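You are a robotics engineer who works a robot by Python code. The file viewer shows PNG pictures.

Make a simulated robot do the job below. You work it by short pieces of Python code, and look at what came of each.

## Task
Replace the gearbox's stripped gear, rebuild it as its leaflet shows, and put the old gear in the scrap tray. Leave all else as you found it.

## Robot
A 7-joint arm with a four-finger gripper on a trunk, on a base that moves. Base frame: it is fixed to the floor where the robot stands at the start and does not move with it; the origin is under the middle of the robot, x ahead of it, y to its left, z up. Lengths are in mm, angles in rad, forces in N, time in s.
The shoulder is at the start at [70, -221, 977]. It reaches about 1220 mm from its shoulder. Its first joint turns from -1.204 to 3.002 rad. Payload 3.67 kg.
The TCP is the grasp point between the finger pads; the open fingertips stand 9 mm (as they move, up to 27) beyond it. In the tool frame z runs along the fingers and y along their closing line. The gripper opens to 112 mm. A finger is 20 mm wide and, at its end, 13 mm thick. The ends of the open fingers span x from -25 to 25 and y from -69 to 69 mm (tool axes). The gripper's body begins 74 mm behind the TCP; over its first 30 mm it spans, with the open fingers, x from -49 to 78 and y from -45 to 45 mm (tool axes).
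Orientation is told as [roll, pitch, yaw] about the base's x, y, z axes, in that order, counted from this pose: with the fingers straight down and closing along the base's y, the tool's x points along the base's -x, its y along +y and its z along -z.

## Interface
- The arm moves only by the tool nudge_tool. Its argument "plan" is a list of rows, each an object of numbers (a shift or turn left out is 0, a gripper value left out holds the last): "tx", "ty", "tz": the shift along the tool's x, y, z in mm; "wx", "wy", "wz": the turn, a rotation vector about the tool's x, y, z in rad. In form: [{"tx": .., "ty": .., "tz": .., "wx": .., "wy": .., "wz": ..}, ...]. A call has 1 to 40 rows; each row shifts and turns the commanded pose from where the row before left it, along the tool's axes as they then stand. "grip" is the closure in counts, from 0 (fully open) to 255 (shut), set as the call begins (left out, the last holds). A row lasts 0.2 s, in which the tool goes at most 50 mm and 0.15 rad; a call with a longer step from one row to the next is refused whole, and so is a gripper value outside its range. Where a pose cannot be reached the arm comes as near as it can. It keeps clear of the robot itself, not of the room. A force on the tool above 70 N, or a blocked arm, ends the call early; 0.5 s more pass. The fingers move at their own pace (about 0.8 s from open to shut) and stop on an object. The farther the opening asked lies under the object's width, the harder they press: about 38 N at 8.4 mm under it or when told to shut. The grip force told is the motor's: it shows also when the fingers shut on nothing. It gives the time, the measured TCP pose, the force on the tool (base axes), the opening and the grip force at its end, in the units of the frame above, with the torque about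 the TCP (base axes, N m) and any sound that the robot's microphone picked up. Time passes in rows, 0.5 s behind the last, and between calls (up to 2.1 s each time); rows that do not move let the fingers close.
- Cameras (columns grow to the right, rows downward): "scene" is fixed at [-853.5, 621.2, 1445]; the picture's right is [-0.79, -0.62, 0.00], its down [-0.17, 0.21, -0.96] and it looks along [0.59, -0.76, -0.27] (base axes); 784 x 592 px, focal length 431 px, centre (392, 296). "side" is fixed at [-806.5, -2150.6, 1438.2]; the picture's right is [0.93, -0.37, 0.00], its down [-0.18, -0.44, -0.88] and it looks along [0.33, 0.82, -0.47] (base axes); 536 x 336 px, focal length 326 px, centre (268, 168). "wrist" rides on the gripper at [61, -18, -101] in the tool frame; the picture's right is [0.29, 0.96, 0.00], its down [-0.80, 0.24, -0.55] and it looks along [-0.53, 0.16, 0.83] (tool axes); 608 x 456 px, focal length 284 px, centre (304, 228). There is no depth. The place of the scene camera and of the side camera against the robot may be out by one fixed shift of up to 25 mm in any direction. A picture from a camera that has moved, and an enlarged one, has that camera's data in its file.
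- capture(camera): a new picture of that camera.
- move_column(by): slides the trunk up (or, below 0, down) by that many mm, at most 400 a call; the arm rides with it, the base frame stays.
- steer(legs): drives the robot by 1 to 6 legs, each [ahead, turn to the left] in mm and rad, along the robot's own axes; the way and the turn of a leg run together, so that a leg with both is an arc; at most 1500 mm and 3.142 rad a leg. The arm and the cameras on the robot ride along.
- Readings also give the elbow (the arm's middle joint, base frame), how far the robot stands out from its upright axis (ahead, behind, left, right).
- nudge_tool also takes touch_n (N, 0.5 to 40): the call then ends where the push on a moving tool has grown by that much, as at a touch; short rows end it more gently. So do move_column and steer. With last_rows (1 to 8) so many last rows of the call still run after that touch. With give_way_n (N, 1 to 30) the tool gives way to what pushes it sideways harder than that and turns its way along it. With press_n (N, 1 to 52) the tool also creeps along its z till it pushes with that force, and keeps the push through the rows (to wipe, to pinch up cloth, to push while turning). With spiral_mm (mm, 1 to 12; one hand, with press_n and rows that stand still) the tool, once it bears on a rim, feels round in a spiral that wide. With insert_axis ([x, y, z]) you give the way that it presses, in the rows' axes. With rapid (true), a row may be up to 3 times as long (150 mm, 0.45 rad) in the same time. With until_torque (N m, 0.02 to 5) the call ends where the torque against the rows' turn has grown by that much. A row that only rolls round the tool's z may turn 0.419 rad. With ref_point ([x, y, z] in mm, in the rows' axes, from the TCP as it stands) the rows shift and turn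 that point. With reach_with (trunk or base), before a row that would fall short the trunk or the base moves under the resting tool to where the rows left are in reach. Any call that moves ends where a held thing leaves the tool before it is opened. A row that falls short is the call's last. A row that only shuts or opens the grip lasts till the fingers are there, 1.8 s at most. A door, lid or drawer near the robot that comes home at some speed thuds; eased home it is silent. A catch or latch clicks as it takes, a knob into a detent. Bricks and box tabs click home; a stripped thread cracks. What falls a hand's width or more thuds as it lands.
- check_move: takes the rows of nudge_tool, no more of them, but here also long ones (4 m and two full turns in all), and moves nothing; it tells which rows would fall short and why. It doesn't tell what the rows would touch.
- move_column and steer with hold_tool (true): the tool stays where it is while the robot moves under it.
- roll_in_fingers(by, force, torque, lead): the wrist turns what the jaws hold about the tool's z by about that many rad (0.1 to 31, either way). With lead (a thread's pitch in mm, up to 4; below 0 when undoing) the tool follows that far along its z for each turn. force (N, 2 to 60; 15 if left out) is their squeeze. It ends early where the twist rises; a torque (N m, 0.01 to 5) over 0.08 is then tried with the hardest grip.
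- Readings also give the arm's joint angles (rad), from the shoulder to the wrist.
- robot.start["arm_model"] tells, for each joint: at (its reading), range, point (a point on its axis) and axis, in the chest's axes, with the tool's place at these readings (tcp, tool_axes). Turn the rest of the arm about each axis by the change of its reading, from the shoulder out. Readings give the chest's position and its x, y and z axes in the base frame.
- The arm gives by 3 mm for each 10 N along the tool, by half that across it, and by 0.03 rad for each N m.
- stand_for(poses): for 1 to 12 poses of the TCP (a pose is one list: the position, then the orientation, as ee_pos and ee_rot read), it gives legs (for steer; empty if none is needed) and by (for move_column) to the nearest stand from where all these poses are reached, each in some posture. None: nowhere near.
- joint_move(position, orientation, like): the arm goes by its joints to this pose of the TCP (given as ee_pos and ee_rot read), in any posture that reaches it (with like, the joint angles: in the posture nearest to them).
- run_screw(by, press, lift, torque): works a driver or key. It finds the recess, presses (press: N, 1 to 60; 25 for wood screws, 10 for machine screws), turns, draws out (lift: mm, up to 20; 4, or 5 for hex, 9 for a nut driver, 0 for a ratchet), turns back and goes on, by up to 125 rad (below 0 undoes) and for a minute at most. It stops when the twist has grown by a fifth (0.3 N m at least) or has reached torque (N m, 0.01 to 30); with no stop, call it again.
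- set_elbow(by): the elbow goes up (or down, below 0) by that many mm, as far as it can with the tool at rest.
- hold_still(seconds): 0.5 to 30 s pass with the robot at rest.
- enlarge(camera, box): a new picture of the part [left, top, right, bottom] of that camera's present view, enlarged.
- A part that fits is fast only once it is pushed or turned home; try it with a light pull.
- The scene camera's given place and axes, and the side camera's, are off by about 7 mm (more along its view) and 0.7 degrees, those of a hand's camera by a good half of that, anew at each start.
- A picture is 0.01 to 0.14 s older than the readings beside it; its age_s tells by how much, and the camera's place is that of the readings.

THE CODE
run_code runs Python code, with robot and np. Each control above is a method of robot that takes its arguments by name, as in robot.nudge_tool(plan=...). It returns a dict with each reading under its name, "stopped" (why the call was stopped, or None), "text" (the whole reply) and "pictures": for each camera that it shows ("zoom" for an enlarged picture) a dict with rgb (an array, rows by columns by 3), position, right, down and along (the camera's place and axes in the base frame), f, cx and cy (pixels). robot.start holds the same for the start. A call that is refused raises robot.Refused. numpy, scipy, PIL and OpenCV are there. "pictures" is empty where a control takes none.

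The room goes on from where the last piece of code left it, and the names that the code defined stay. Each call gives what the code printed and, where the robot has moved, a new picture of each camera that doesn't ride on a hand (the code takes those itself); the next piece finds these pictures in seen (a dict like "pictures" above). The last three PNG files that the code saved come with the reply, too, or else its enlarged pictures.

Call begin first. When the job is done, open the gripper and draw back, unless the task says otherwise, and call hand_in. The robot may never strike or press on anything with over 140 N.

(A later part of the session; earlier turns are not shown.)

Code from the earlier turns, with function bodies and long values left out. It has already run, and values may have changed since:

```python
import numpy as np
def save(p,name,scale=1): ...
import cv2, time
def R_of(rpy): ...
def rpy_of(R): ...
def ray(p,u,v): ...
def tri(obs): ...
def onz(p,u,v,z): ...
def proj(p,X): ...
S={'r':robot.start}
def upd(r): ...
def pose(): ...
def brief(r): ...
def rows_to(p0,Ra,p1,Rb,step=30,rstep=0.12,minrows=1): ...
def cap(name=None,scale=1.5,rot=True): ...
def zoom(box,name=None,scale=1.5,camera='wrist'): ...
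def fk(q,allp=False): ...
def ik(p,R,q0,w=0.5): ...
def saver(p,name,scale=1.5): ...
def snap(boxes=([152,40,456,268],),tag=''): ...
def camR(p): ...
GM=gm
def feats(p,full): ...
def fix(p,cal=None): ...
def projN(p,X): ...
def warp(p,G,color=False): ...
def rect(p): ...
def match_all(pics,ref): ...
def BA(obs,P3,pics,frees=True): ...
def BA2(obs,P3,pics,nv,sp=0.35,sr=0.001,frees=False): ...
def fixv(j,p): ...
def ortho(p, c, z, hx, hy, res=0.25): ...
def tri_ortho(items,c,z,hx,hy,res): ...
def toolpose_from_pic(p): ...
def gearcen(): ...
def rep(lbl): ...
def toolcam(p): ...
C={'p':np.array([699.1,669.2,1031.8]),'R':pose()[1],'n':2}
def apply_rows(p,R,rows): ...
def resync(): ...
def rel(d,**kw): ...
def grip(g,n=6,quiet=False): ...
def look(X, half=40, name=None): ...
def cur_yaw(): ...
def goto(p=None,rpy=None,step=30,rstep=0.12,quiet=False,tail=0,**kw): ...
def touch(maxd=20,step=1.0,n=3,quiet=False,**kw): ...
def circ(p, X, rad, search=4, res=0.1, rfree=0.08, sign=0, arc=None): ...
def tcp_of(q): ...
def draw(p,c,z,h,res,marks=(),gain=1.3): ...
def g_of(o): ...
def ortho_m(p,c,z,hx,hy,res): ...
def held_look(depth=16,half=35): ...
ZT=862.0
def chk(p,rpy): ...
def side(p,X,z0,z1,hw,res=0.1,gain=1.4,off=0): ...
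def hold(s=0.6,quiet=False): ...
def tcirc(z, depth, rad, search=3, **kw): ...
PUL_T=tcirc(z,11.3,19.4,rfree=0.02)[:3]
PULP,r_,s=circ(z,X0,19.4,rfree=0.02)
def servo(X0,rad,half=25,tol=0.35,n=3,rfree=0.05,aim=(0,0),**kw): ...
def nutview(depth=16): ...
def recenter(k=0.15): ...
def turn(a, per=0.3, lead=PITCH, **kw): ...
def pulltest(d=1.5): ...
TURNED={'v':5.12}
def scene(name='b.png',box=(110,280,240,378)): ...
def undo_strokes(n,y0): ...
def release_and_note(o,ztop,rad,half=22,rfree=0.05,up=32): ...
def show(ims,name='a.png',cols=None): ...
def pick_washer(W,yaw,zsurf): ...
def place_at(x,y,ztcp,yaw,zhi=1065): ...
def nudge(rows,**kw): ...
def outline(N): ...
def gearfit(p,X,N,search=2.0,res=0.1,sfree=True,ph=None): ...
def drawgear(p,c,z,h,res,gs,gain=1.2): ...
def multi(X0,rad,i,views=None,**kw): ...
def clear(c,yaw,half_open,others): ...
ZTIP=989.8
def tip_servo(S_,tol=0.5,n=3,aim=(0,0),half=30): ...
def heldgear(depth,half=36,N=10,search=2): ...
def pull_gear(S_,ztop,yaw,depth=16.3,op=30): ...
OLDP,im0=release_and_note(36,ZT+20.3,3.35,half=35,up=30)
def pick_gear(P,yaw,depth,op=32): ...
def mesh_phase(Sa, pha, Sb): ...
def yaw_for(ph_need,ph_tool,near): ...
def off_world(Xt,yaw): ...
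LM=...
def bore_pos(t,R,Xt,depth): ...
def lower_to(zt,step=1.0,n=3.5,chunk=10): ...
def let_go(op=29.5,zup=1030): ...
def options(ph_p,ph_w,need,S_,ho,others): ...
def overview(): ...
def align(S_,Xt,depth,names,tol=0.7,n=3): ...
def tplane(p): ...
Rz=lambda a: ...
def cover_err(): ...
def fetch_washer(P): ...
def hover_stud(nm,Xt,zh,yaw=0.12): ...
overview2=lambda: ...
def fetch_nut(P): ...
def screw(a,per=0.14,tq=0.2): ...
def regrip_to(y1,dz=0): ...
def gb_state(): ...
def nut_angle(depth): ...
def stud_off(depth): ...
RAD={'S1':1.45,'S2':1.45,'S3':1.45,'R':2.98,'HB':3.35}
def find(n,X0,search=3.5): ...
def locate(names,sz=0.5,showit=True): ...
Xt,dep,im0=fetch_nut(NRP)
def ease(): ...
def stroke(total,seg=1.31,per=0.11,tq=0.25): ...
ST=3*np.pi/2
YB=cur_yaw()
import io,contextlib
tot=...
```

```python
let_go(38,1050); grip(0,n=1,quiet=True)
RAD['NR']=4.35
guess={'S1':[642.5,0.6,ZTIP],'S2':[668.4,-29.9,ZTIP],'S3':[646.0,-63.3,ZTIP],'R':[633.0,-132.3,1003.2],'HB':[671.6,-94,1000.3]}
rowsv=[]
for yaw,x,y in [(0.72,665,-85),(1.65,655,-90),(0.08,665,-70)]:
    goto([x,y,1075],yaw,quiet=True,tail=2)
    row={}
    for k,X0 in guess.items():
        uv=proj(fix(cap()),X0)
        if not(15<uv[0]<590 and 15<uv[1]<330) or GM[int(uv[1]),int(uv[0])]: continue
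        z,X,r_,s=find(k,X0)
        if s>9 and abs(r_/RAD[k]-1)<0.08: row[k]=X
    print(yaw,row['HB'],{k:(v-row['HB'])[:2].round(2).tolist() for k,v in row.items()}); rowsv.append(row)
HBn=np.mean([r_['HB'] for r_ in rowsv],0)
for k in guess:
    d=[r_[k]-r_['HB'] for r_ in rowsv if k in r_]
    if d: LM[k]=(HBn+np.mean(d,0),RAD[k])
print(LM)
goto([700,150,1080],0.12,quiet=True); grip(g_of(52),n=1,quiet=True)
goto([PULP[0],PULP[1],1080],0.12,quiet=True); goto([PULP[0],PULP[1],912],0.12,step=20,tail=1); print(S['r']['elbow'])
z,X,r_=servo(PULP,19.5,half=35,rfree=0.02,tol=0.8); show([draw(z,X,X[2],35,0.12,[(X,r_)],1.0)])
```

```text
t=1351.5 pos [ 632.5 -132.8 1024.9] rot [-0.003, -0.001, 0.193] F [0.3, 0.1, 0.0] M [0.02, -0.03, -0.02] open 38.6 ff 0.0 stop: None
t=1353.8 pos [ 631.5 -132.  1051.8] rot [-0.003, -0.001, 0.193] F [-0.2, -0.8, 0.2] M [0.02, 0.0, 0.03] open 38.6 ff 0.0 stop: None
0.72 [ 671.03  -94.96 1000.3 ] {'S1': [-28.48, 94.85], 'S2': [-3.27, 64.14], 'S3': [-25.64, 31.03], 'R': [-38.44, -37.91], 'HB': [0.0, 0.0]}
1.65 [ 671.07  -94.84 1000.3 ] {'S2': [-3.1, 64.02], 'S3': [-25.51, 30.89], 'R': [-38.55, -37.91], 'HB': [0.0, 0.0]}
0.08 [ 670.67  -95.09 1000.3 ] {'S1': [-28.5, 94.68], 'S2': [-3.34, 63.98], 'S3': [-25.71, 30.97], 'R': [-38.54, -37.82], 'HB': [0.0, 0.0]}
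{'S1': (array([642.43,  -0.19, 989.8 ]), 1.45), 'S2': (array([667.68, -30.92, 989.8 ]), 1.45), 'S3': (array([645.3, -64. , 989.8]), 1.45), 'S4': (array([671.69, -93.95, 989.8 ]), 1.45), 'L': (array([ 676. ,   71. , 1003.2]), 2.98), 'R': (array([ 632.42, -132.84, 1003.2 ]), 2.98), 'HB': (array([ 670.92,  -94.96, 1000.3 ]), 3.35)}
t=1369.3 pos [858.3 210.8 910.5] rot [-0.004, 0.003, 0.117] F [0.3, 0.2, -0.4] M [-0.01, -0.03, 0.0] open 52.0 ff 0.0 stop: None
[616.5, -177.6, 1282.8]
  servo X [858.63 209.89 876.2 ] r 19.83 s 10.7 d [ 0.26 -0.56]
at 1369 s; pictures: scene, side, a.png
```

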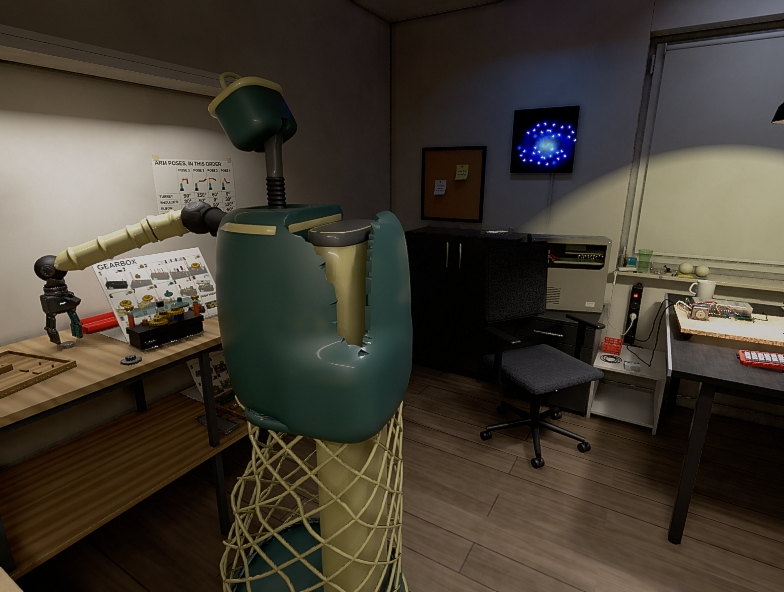

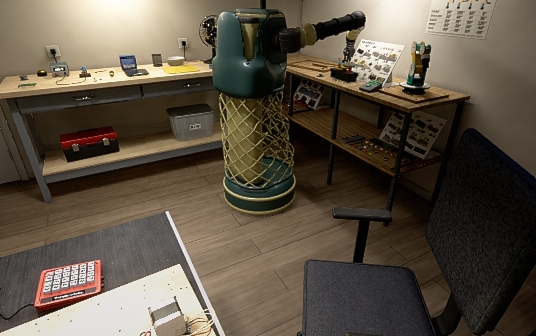

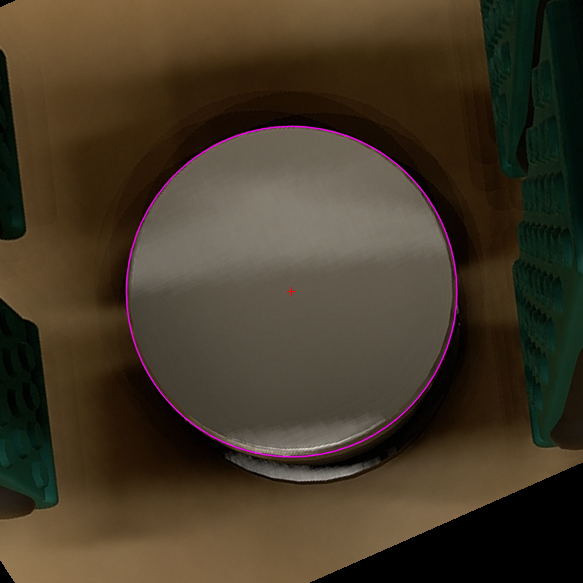

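```python
grip(g_of(47),n=1,quiet=True)
goto(C['p']*[1,1,0]+[0.2,-0.4,894],0.12,step=3,touch_n=3,quiet=True)
r=touch(10,step=0.6,n=2.5); nudge([dict(tz=-1.0)])
grip(g_of(41),n=2,quiet=True); r=grip(255,n=4); zt=tcp_of(look(PULP))[0][2]
dep=(C['p'][2]*2+zt+r['ee_pos'][2])/4-PULP[2]; print(dep)
rel([0,0,20],step=5,quiet=True); goto([C['p'][0],C['p'][1],1080],quiet=True)
goto([720,150,1080],0.3,quiet=True)
z=held_look(dep,35); h=tcirc(z,dep,19.4,rfree=0.02); print(h[:3],'ref',PUL_T)
im0=draw(h[3],(0,0),-dep,25,0.1,[(h[0]*[-1,1,-1],h[1])],1.0)
Xt=np.array([-h[0][0],h[0][1]])*0.5
YP=0.72
hover_stud('HB',Xt,1000.3+14.2+dep+2.5,yaw=YP)
e=align(LM['HB'][0][:2],Xt,dep+14.2,['R','S1','S2','S3'],tol=0.45,n=4)
show([im0,cv2.resize(cap()['rgb'][::-1,::-1],(666,500))]); scene()
```

```text
t=1374.8 pos [860.3 208.6 886.1] rot [-0.002, 0.003, 0.117] F [-0.9, 0.7, 1.2] M [0.08, -0.03, 0.01] open 47.3 ff 0.1 stop: stopped in row 15: the force on the tool changed by as much as was asked; the commanded pose now lies on the row's line, as far along as the tool got
t=1377.3 pos [860.3 209.6 887.4] rot [0.0, -0.003, 0.117] F [-1.1, 0.0, 1.3] M [-0.03, 0.0, 0.05] open 37.5 ff 37.9 stop: None
10.766081425526863
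(array([ 0.34, -0.27, 10.77]), np.float64(19.337639661843653), np.float64(10.653328197849827)) ref (array([-0.06,  0.45, 11.3 ]), np.float64(19.412220834919644), np.float64(11.76859209659757))
t=1387.4 pos [ 672.5  -94.1 1027.3] rot [0.003, -0.003, 0.721] F [-0.6, 0.1, -0.5] M [-0.05, -0.01, 0.01] open 37.5 ff 37.8 stop: None
   drop S1 1.296481083447161 5.595983348577905
   drop S2 0.5267535919641252 10.152224875998147
   drop S3 1.2898677335570123 4.8220912927952595
    R raw [-0.74  0.11] res 0.00 r 3.05 s 18.4
  true tcp [ 672.94  -94.61 1027.49] cmd [ 671.19  -94.65 1027.7 ] rpy [0.0037, -0.0026, 0.7225]
  err [-1.97 -0.25]
   drop S1 1.4111613209151495 5.453714980531292
   drop S2 1.460479791110819 1.6480136699105907
   drop S3 1.2464305830557656 4.822716059991086
    R raw [ 0.46 -0.66] res 0.00 r 3.08 s 17.9
  true tcp [ 670.43  -94.87 1027.42] cmd [ 669.64  -94.88 1027.53] rpy [0.0019, -0.0041, 0.7212]
  err [0.49 0.01]
   drop S1 1.382526562392424 5.382359686757765
   drop S2 1.426786471957112 2.122086533754996
   drop S3 1.271439198471152 4.734455234156167
    R raw [ 0.52 -0.65] res 0.00 r 3.07 s 18.1
  true tcp [ 670.61  -94.85 1027.35] cmd [ 670.12  -94.89 1027.39] rpy [0.0025, -0.0035, 0.721]
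  err [ 0.33 -0.01]
at 1388 s; pictures: scene, side, c.png, a.png, b.png
```

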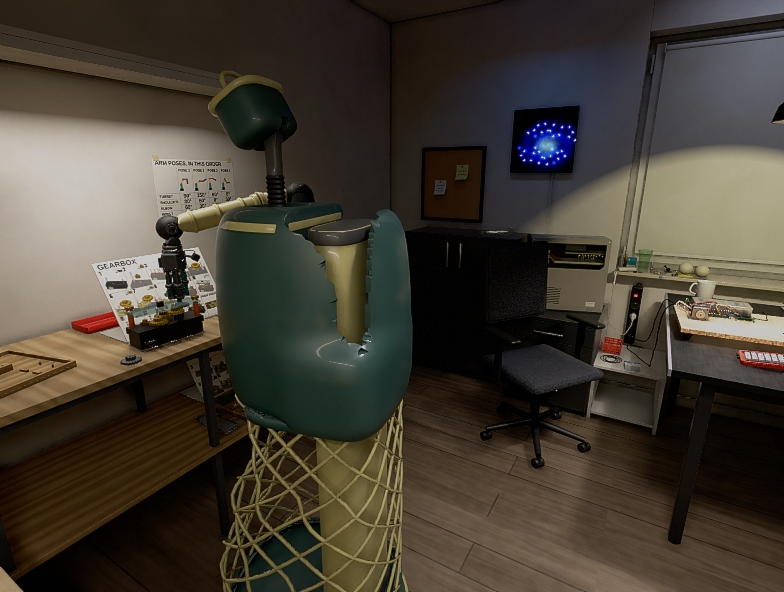

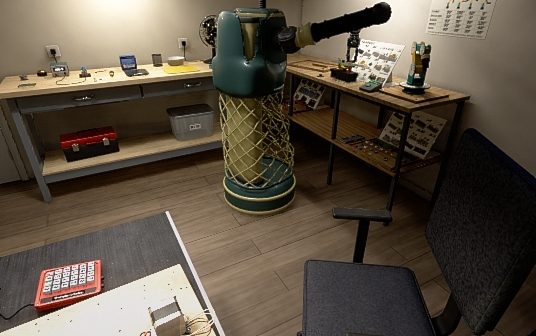

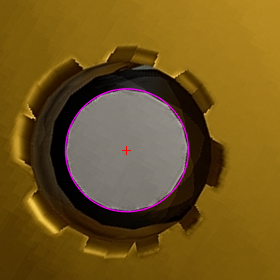

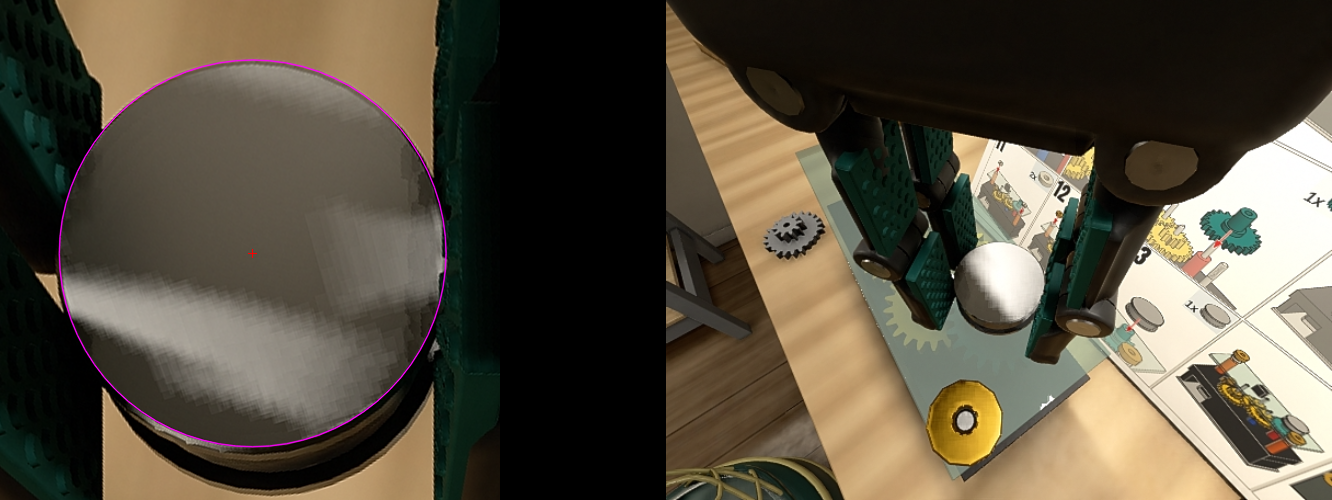

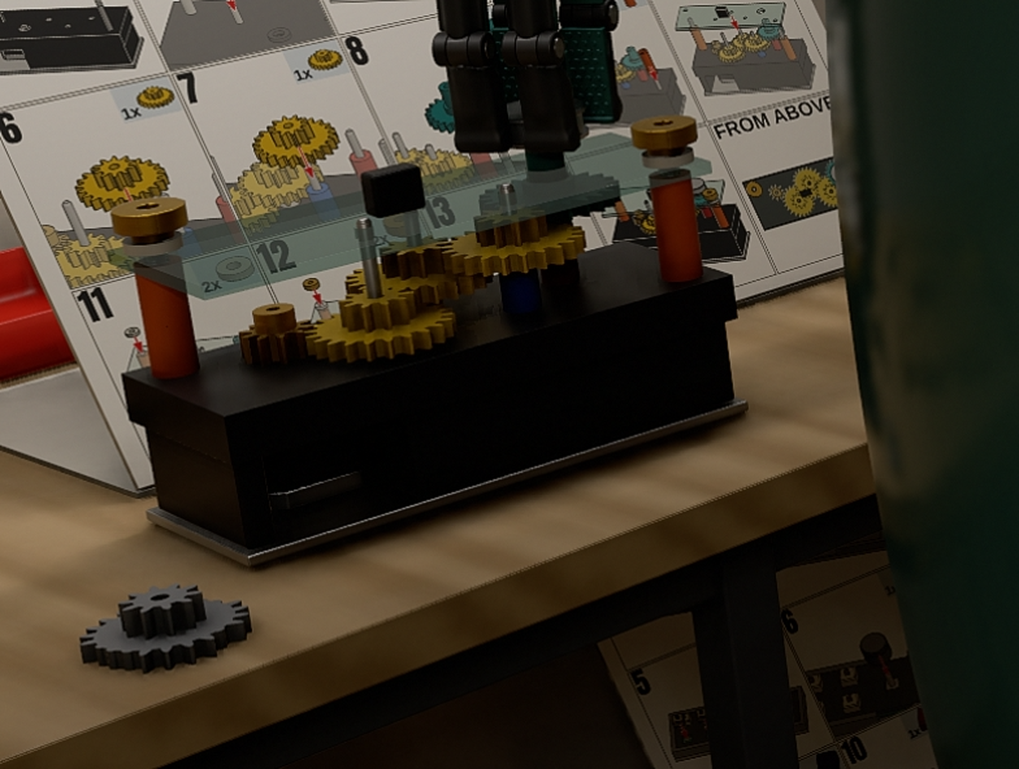

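```python
r=lower_to(1010,step=0.4,chunk=4,n=3); hold()
t,R=locate(['R']); print('err',LM['HB'][0][:2]-bore_pos(t,R,Xt,25.7)[:2]); scene()
```

```text
t=1390.5 pos [ 670.4  -94.9 1022.3] rot [0.003, -0.003, 0.721] F [-0.7, 0.2, 0.5] M [-0.01, 0.0, -0.03] open 37.5 ff 38.1 stop: None
t=1393.2 pos [ 671.1  -95.4 1019.5] rot [0.005, -0.002, 0.721] F [-1.8, -0.2, 0.4] M [0.03, 0.06, -0.02] open 37.5 ff 37.7 stop: None
   ease [-1.6  1.7  0. ]
t=1396.6 pos [ 670.4  -94.7 1015. ] rot [0.003, -0.003, 0.721] F [0.3, 0.3, 0.4] M [-0.06, -0.03, 0.05] open 37.5 ff 38.1 stop: None
t=1398.4 pos [ 669.9  -94.5 1015.1] rot [0.001, -0.002, 0.721] F [-0.1, -1.5, 1.8] M [-0.05, -0.01, 0.01] open 37.5 ff 37.7 stop: stopped in row 4: the force on the tool changed by as much as was asked; the commanded pose now lies on the row's line, as far along as the tool got
   >> heard: snap
t=1399.0 pos [ 670.2  -94.9 1015.1] rot [0.003, -0.003, 0.721] F [-1.4, 0.3, 1.6] M [0.01, 0.03, 0.01] open 37.5 ff 38.1 stop: None
    R raw [ 0.06 -0.  ] res 0.00 r 3.08 s 16.6
  true tcp [ 671.04  -95.03 1015.52] cmd [ 670.16  -94.7  1015.1 ] rpy [0.0033, -0.0016, 0.7224]
err [-0.05  0.19]
at 1399 s; pictures: scene, side, c.png, b.png
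```

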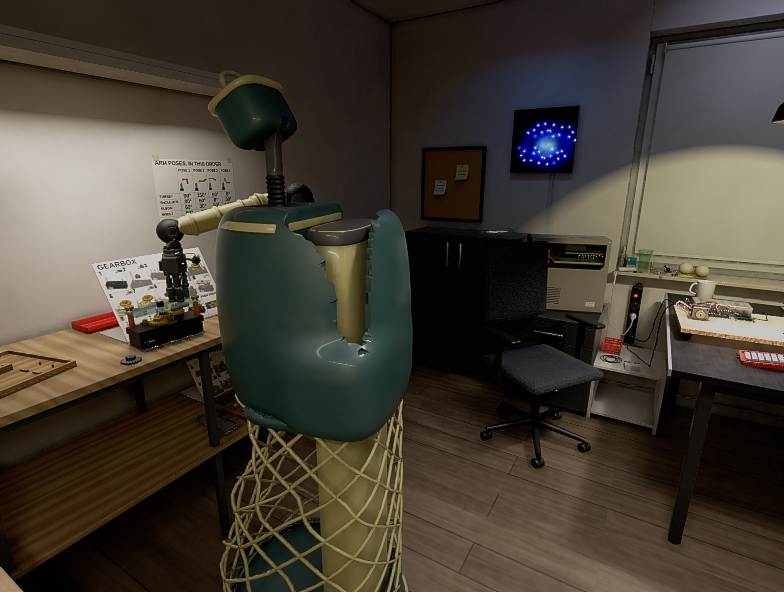

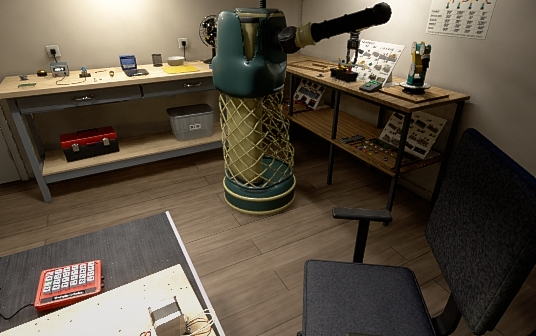

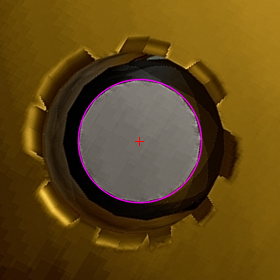

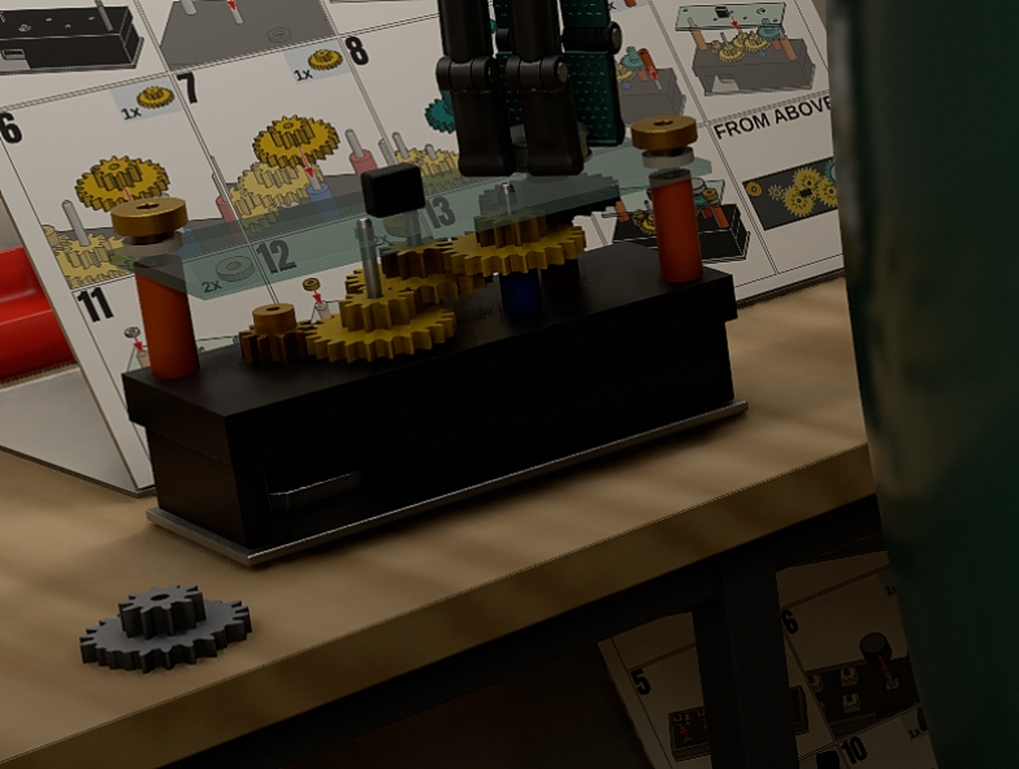

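```python
for k in range(3):
    nudge([dict(tz=0.45)]*2); r=hold()
    if r['force'][2]>8: break
for k in range(12):
    nudge([dict(tz=-0.35)]*2); r=hold()
    if r['force'][2]<-2.3: break
for k in range(6):
    nudge([dict(tz=0.35)]*2); r=hold()
    if r['force'][2]>1.0: break
let_go(47,1050); grip(0,n=1,quiet=True)
goto([660,-30,1100],0.08,quiet=True,tail=2)
p=look([655,-30,995],135); show([ortho(p,(655,-30),995,60,130,0.2)]); scene()
```

```text
t=1400.1 pos [ 670.   -94.7 1015.1] rot [0.001, -0.003, 0.721] F [0.2, -0.3, 3.3] M [-0.01, 0.0, 0.01] open 37.5 ff 37.3 stop: None
t=1401.2 pos [ 670.6  -94.5 1016. ] rot [-0.002, -0.005, 0.721] F [0.2, -1.5, 5.0] M [-0.12, -0.04, 0.01] open 37.5 ff 37.9 stop: None
t=1402.3 pos [ 670.8  -94.7 1016. ] rot [0.002, -0.004, 0.721] F [-0.1, -0.1, 8.2] M [-0.05, 0.02, -0.01] open 37.5 ff 37.9 stop: None
t=1403.4 pos [ 670.7  -94.5 1016. ] rot [0.0, -0.004, 0.721] F [0.8, -1.1, 5.4] M [-0.09, -0.02, 0.0] open 37.5 ff 37.7 stop: None
t=1404.5 pos [ 670.7  -94.5 1016. ] rot [0.0, -0.004, 0.721] F [0.6, -0.2, 4.9] M [-0.06, -0.02, -0.07] open 37.5 ff 37.8 stop: None
t=1405.6 pos [ 670.7  -94.4 1016. ] rot [0.0, -0.004, 0.721] F [0.6, -0.9, 5.4] M [-0.1, -0.04, 0.01] open 37.5 ff 37.4 stop: None
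t=1406.7 pos [ 670.9  -94.7 1016. ] rot [0.002, -0.004, 0.721] F [0.3, -0.2, 3.0] M [-0.04, 0.02, 0.0] open 37.5 ff 38.2 stop: None
t=1407.8 pos [ 671.  -95. 1016.] rot [0.003, -0.004, 0.721] F [-1.8, 0.7, 1.1] M [0.02, 0.03, 0.03] open 37.5 ff 37.8 stop: None
t=1408.9 pos [ 670.9  -94.7 1016.5] rot [0.002, -0.004, 0.721] F [-0.8, 0.2, -0.9] M [0.02, 0.0, 0.03] open 37.5 ff 37.7 stop: None
t=1410.0 pos [ 670.8  -94.7 1016.4] rot [0.002, -0.004, 0.721] F [0.2, -0.2, -1.1] M [0.02, 0.01, 0.0] open 37.5 ff 38.0 stop: None
t=1411.1 pos [ 669.9  -94.7 1015.1] rot [0.002, -0.004, 0.721] F [0.4, -0.4, -1.6] M [-0.03, -0.05, -0.01] open 37.5 ff 38.4 stop: None
t=1412.3 pos [ 670.1  -95.  1015.1] rot [0.002, -0.002, 0.721] F [-0.9, 1.0, -5.0] M [-0.06, 0.02, 0.03] open 37.5 ff 37.8 stop: None
t=1413.3 pos [ 670.2  -95.  1015.1] rot [0.002, -0.002, 0.721] F [-1.2, 1.8, -5.1] M [0.0, 0.05, -0.04] open 37.5 ff 38.0 stop: None
t=1414.5 pos [ 669.4  -95.3 1015.1] rot [0.002, -0.004, 0.721] F [-0.7, 0.1, -2.5] M [-0.01, -0.01, -0.04] open 37.5 ff 37.7 stop: None
t=1415.7 pos [ 670.   -95.  1016.6] rot [0.002, -0.004, 0.721] F [0.2, 0.2, -0.7] M [0.01, 0.03, 0.03] open 37.5 ff 37.8 stop: None
t=1416.8 pos [ 669.8  -94.8 1016.6] rot [0.0, -0.004, 0.721] F [-0.6, 0.2, 1.3] M [-0.05, -0.02, 0.01] open 37.5 ff 37.9 stop: None
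t=1417.8 pos [ 669.   -94.2 1013.2] rot [0.002, -0.004, 0.721] F [0.1, -0.6, 0.7] M [0.02, -0.04, -0.01] open 47.5 ff 0.0 stop: None
t=1420.7 pos [ 671.2  -95.  1051.1] rot [0.001, -0.003, 0.722] F [0.2, -0.4, -0.1] M [-0.04, 0.01, -0.01] open 47.5 ff 0.0 stop: None
at 1424 s; pictures: scene, side, a.png, b.png
```

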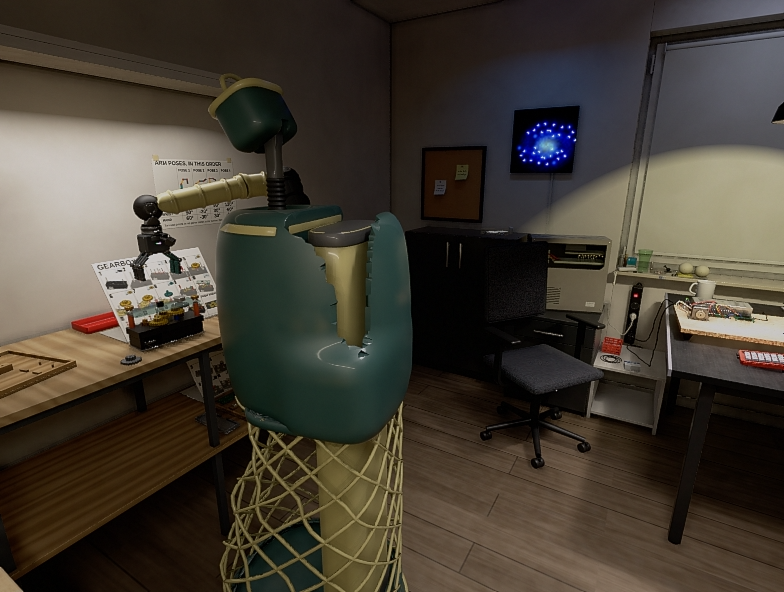

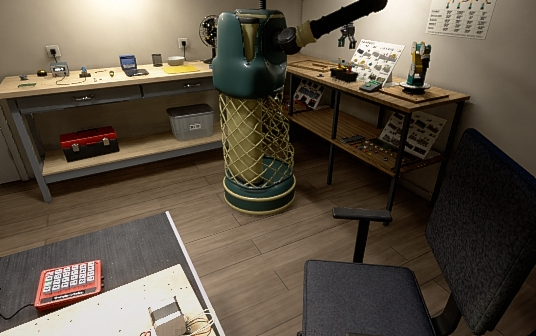

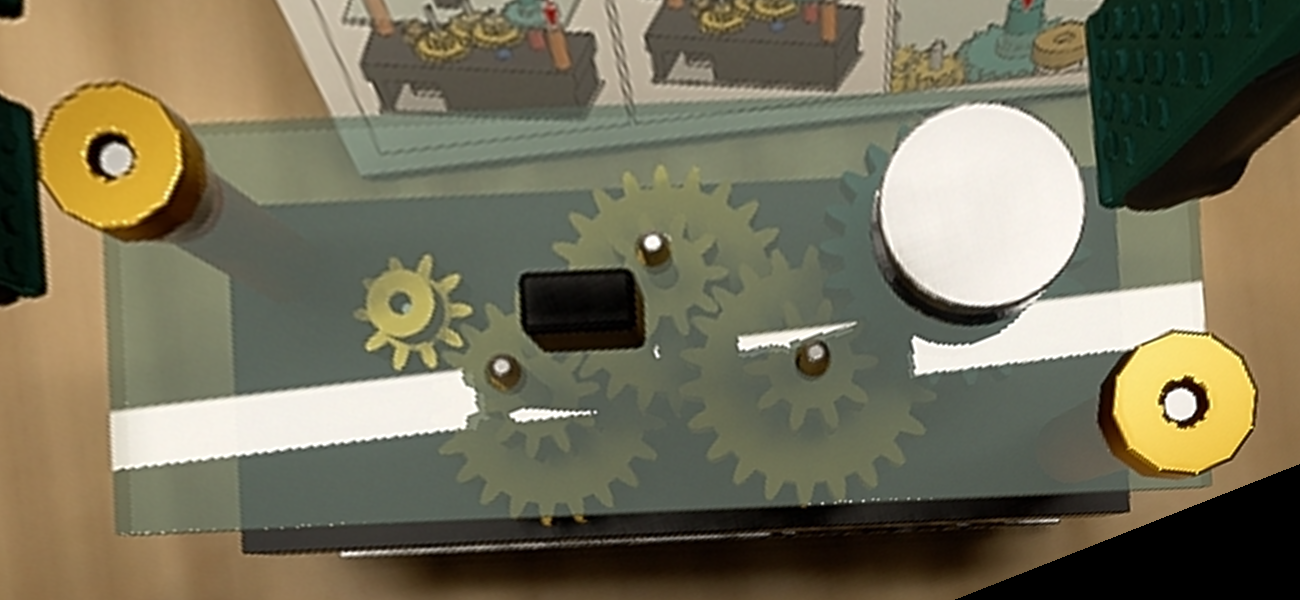

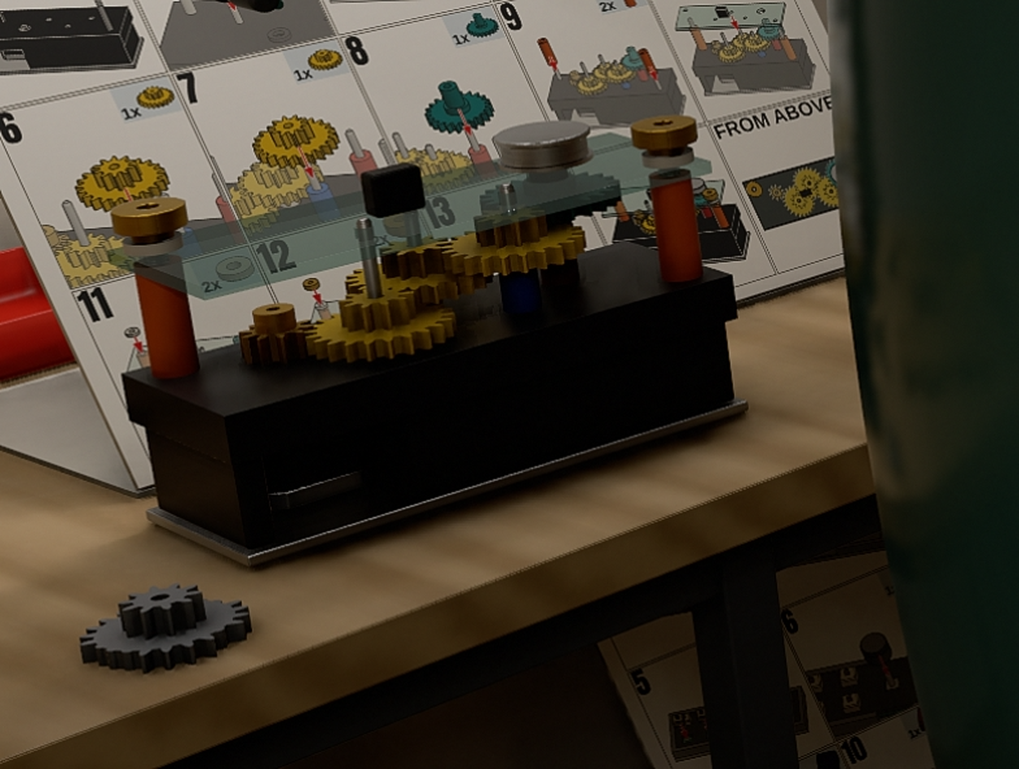

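```python
import inspect
r=robot.hold_still(seconds=0.5)
print(r['text'])
```

```text
time_s: 1424.2
ee_pos: [658.5, -31.1, 1099.5]
ee_rot: [-0.004, -0.004, 0.081]
force: [-0.2, 0.2, 0.4]
mean force: [0.06, -0.24, 0.05]
moment: [-0.02, 0.0, 0.03]
opening: 112.0
finger_force: 0.1
joint angles: [2.276, 0.867, 0.97, 1.997, -1.185, -1.381, 1.258]
elbow: [516.4, -480.0, 1400.7]
trunk travel left (down, up): [-630.0, 210.0]
robot x, y, heading: [-41.0, -57.6, 0.385]
stands out: [718.0, 280.0, 300.0, 694.0]
chest position: [-39.3, -61.4, 1182.0]
chest axes: [[0.9276, 0.3737, -0.0003], [-0.3737, 0.9276, 0.0006], [0.0005, -0.0005, 1.0]]
at 1424 s; pictures: scene, side
```

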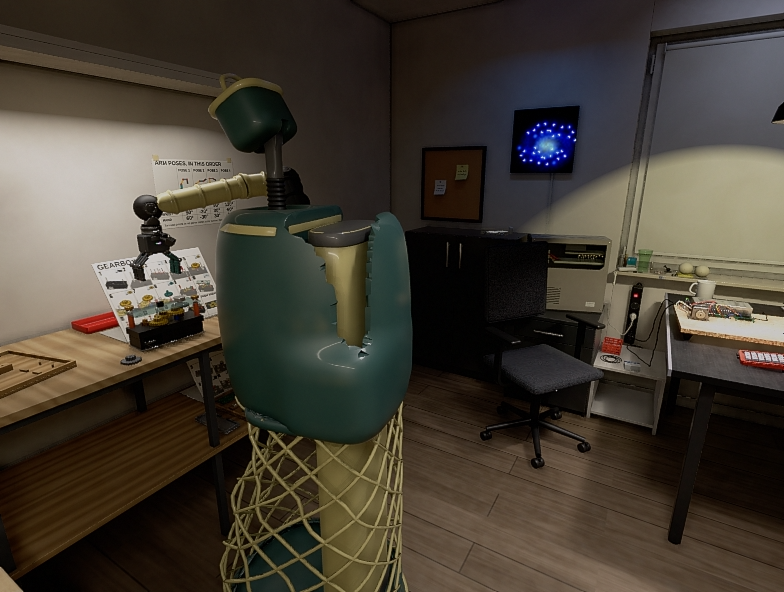

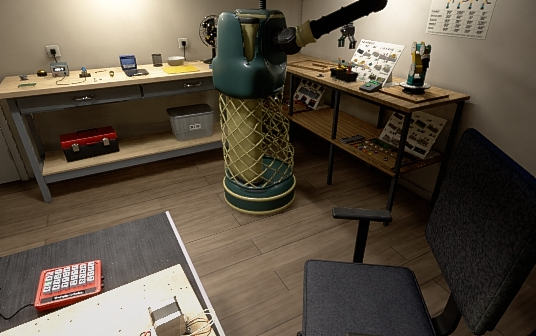

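```python
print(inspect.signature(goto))
resync()
goto([660,-30,1130],quiet=True)
chk([740,230,1130],0.0)
r=goto([660,230,1130],0.0,quiet=True)
r=goto([740,230,1130],0.0)
print(r['elbow'],r['joint angles'])
pA=fix(cap()); saver(pA,'a.png',1.6)
scene('b.png',(20,220,230,378))
```

```text
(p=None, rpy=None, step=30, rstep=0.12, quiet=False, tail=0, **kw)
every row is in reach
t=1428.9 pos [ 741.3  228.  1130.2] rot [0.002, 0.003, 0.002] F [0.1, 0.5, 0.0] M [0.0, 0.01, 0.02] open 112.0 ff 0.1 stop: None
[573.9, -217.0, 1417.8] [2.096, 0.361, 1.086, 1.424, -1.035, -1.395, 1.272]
at 1429 s; pictures: scene, side, a.png, b.png
```

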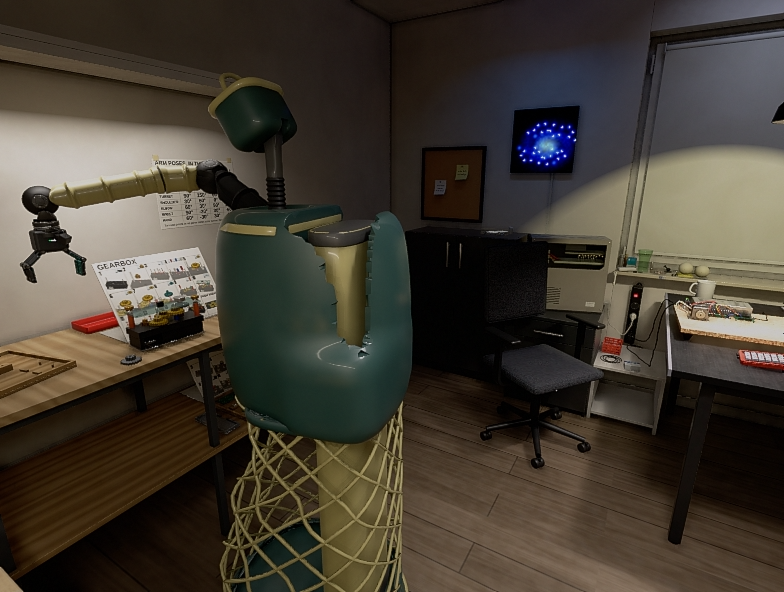

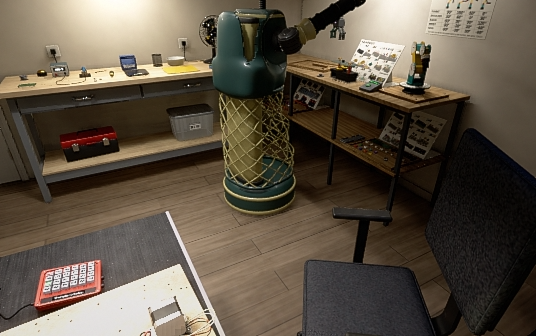

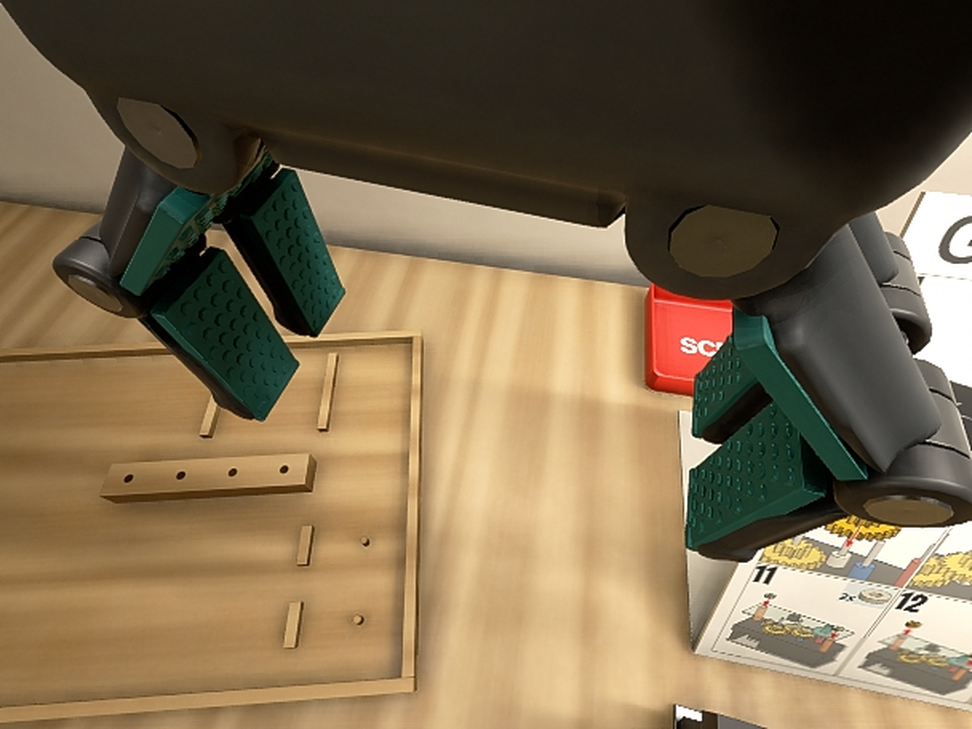

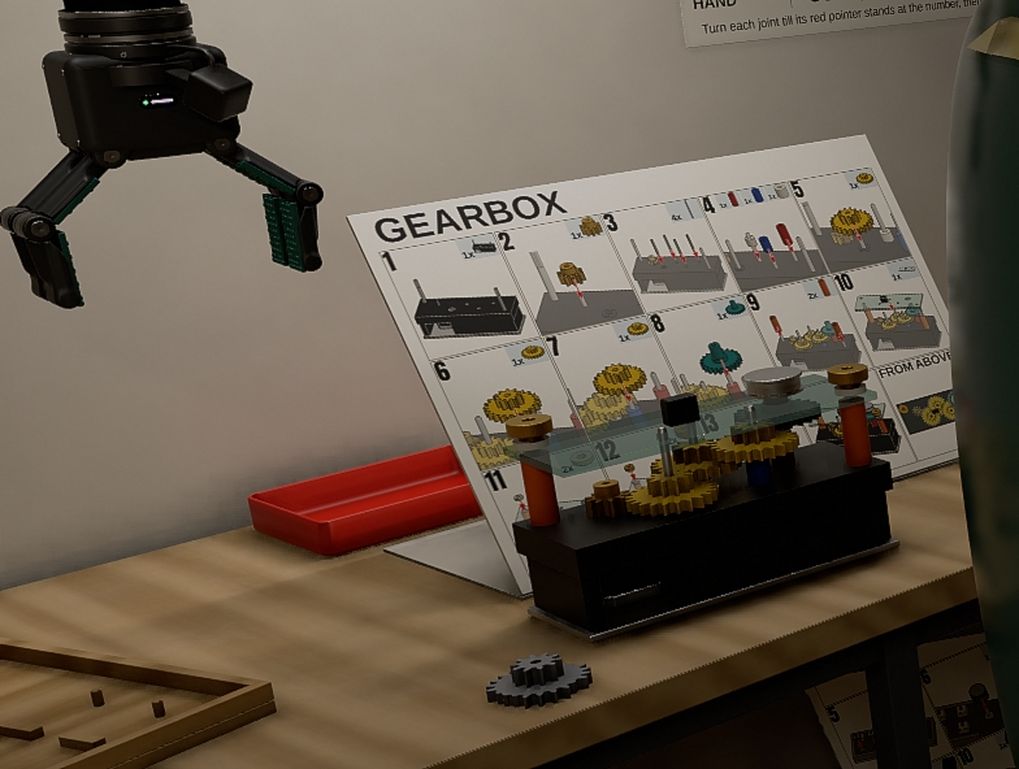

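```python
def P_(p,u,v,z,s=1.6): return onz(p,608-u/s,456-v/s,z)
for nm,(u,v),z in [('bench back L',(0,202),ZT),('bench back R',(645,287),ZT),('foot corner',(679,410),ZT+2),('leaf bottom L',(694,653),ZT+2),('tray FL rim',(646,385),ZT+25)]:
    print(nm,P_(pA,u,v,z))
ok=chk([860,230,1170],-0.9)
if ok:
    goto([740,230,1170],-0.9,quiet=True)
    r=goto([860,230,1170],-0.9,step=20)
    print(r['elbow'],r['joint angles'])
    pB=fix(cap()); saver(pB,'a.png',1.6)
    scene('b.png',(0,200,230,378))
```

```text
bench back L [969.18 952.76 862.  ]
bench back R [1066.41  144.74  862.  ]
foot corner [919.08  98.04 864.  ]
leaf bottom L [728.26  74.35 864.  ]
tray FL rim [921.38 135.13 887.  ]
every row is in reach
t=1432.8 pos [ 860.1  230.6 1169.5] rot [0.0, 0.003, -0.899] F [-0.5, 0.0, 0.8] M [-0.01, 0.01, 0.03] open 112.0 ff 0.1 stop: None
[567.9, -152.7, 1415.4] [2.08, 0.232, 0.965, 1.012, -0.899, -1.478, 1.876]
at 1433 s; pictures: scene, side, a.png, b.png
```

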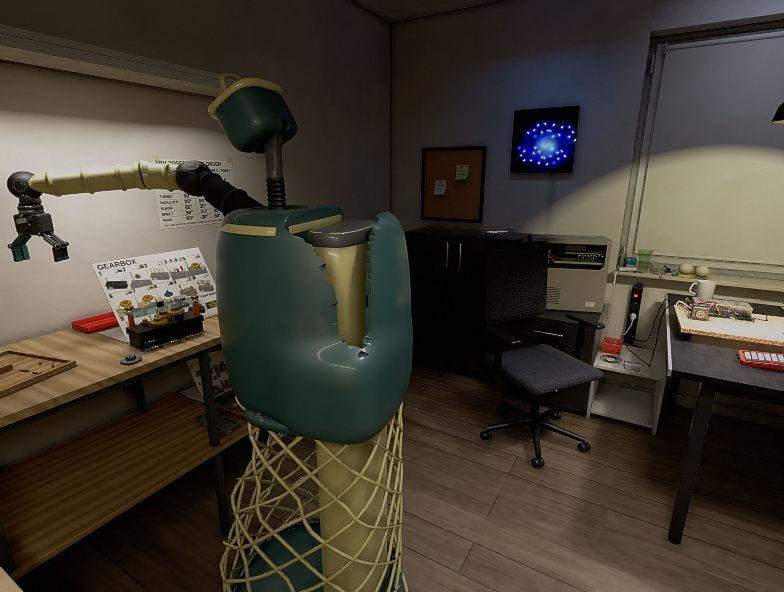

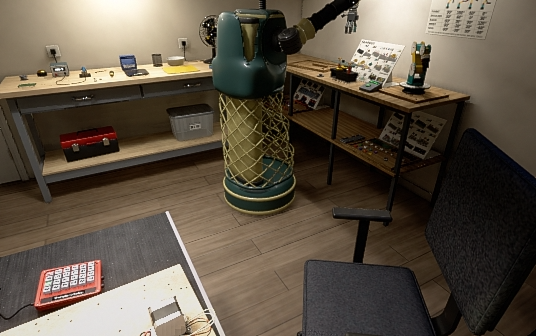

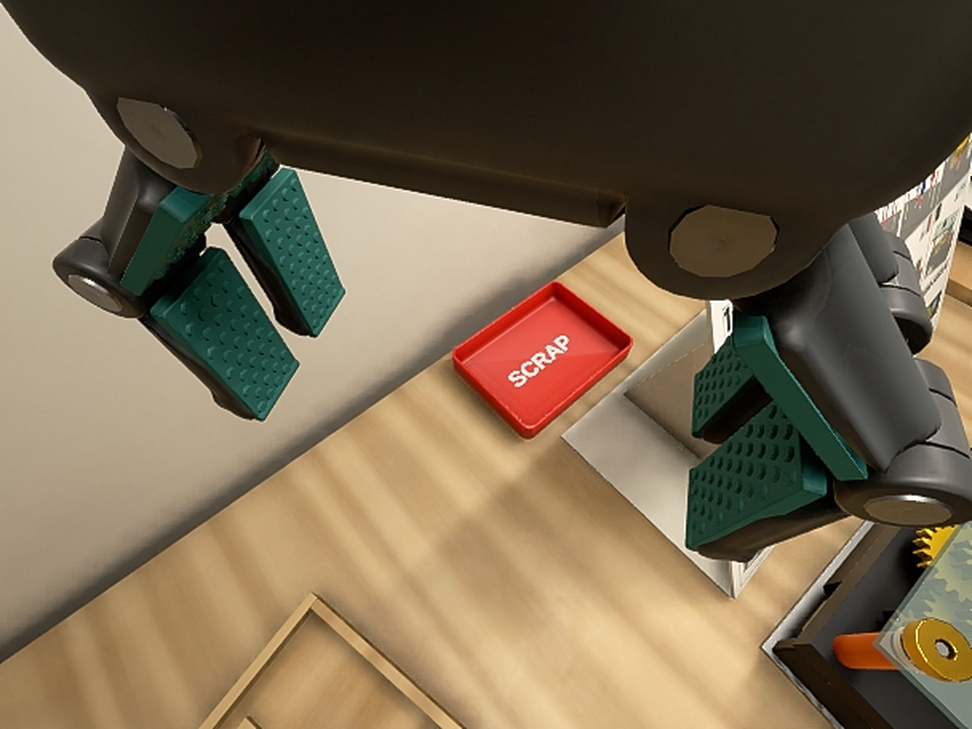

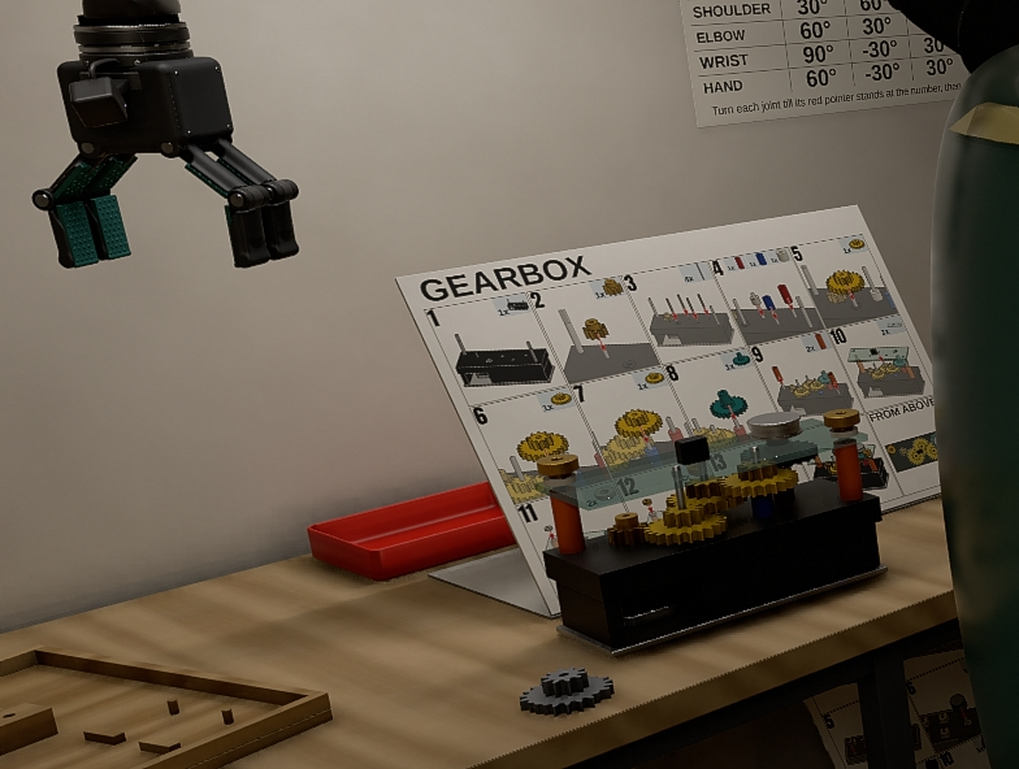

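```python
for nm,(u,v),z in [('tray FL',(528,433),ZT+25),('tray BL',(451,355),ZT+25),('tray BR',(555,280),ZT+25),('tray FR',(635,339),ZT+25),('bench back',(0,662),ZT),('bench back',(620,232),ZT),('foot',(561,437),ZT+2),('leaf BL',(735,598),ZT+2),('wood BR',(314,594),ZT+15)]:
    print(nm,P_(pB,u,v,z))
zB=look([990,50,ZT+10],110,'a.png')
sc=seen['scene']
zs=robot.enlarge(camera='scene',box=[60,250,160,345])['pictures']['zoom']; save(zs,'b.png',1.3)
print(zs['rgb'].shape)
```

```text
tray FL [933.62 131.18 887.  ]
tray BL [1049.26  143.54  887.  ]
tray BR [1070.93  -13.64  887.  ]
tray FR [955.96 -29.73 887.  ]
bench back [1017.91  569.63  862.  ]
bench back [1106.98 -160.79  862.  ]
foot [919.19  98.96 864.  ]
leaf BL [729.11  73.02 864.  ]
wood BR [922.27 351.44 877.  ]
(592, 784, 3)
at 1433 s; pictures: a.png, b.png
```

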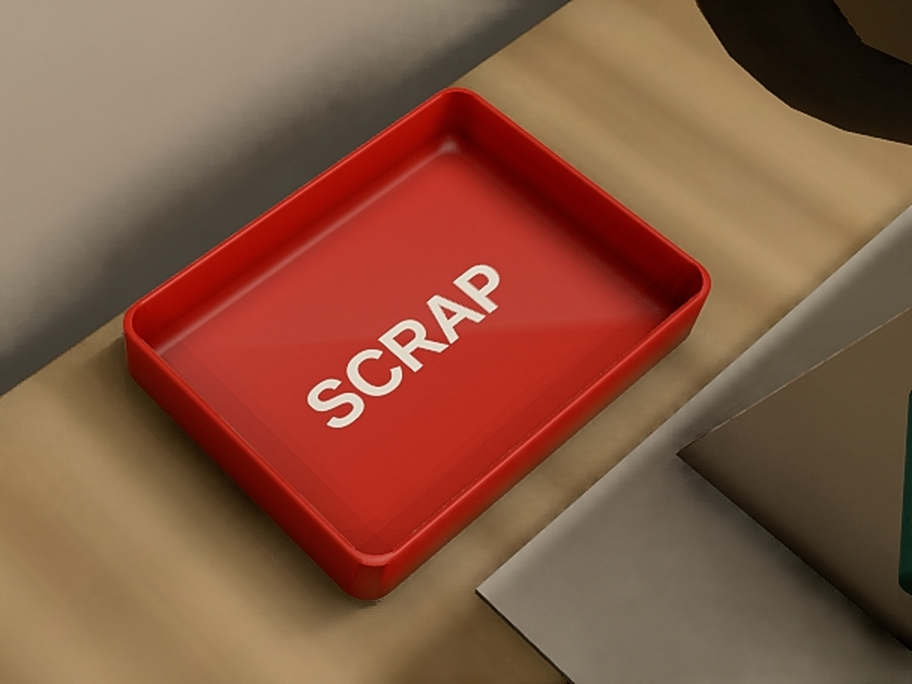

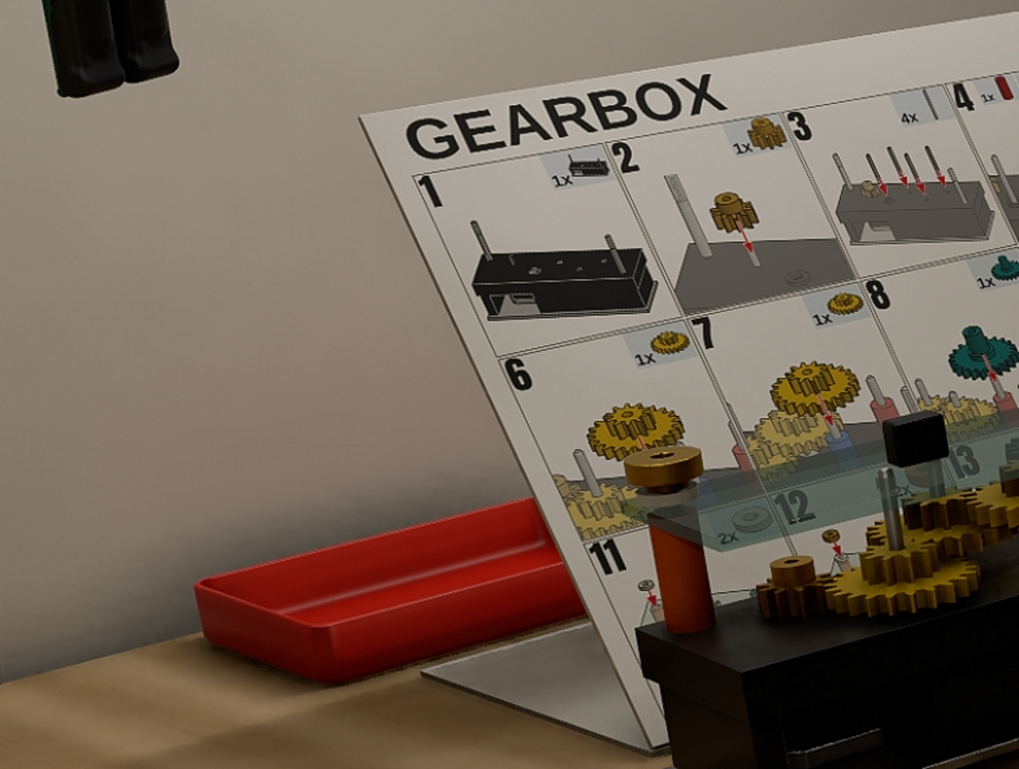

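```python
goto([700,230,1170],-0.4,quiet=True)
goto([OLDP[0],OLDP[1]+40,1120],0.12,quiet=True)
grip(g_of(32),n=3,quiet=True)
goto([OLDP[0],OLDP[1],1000],0.12,step=20,quiet=True)
z=look([OLDP[0],OLDP[1],ZT+20],70,'a.png')
brief(S['r'])
scene('b.png',(60,250,230,378))
```

```text
t=1439.4 pos [555.9 133.9 999.6] rot [0.0, -0.005, 0.116] F [-0.6, 0.6, 0.1] M [-0.03, -0.01, 0.01] open 32.3 ff 0.0 stop: None
at 1439 s; pictures: scene, side, a.png, b.png
```

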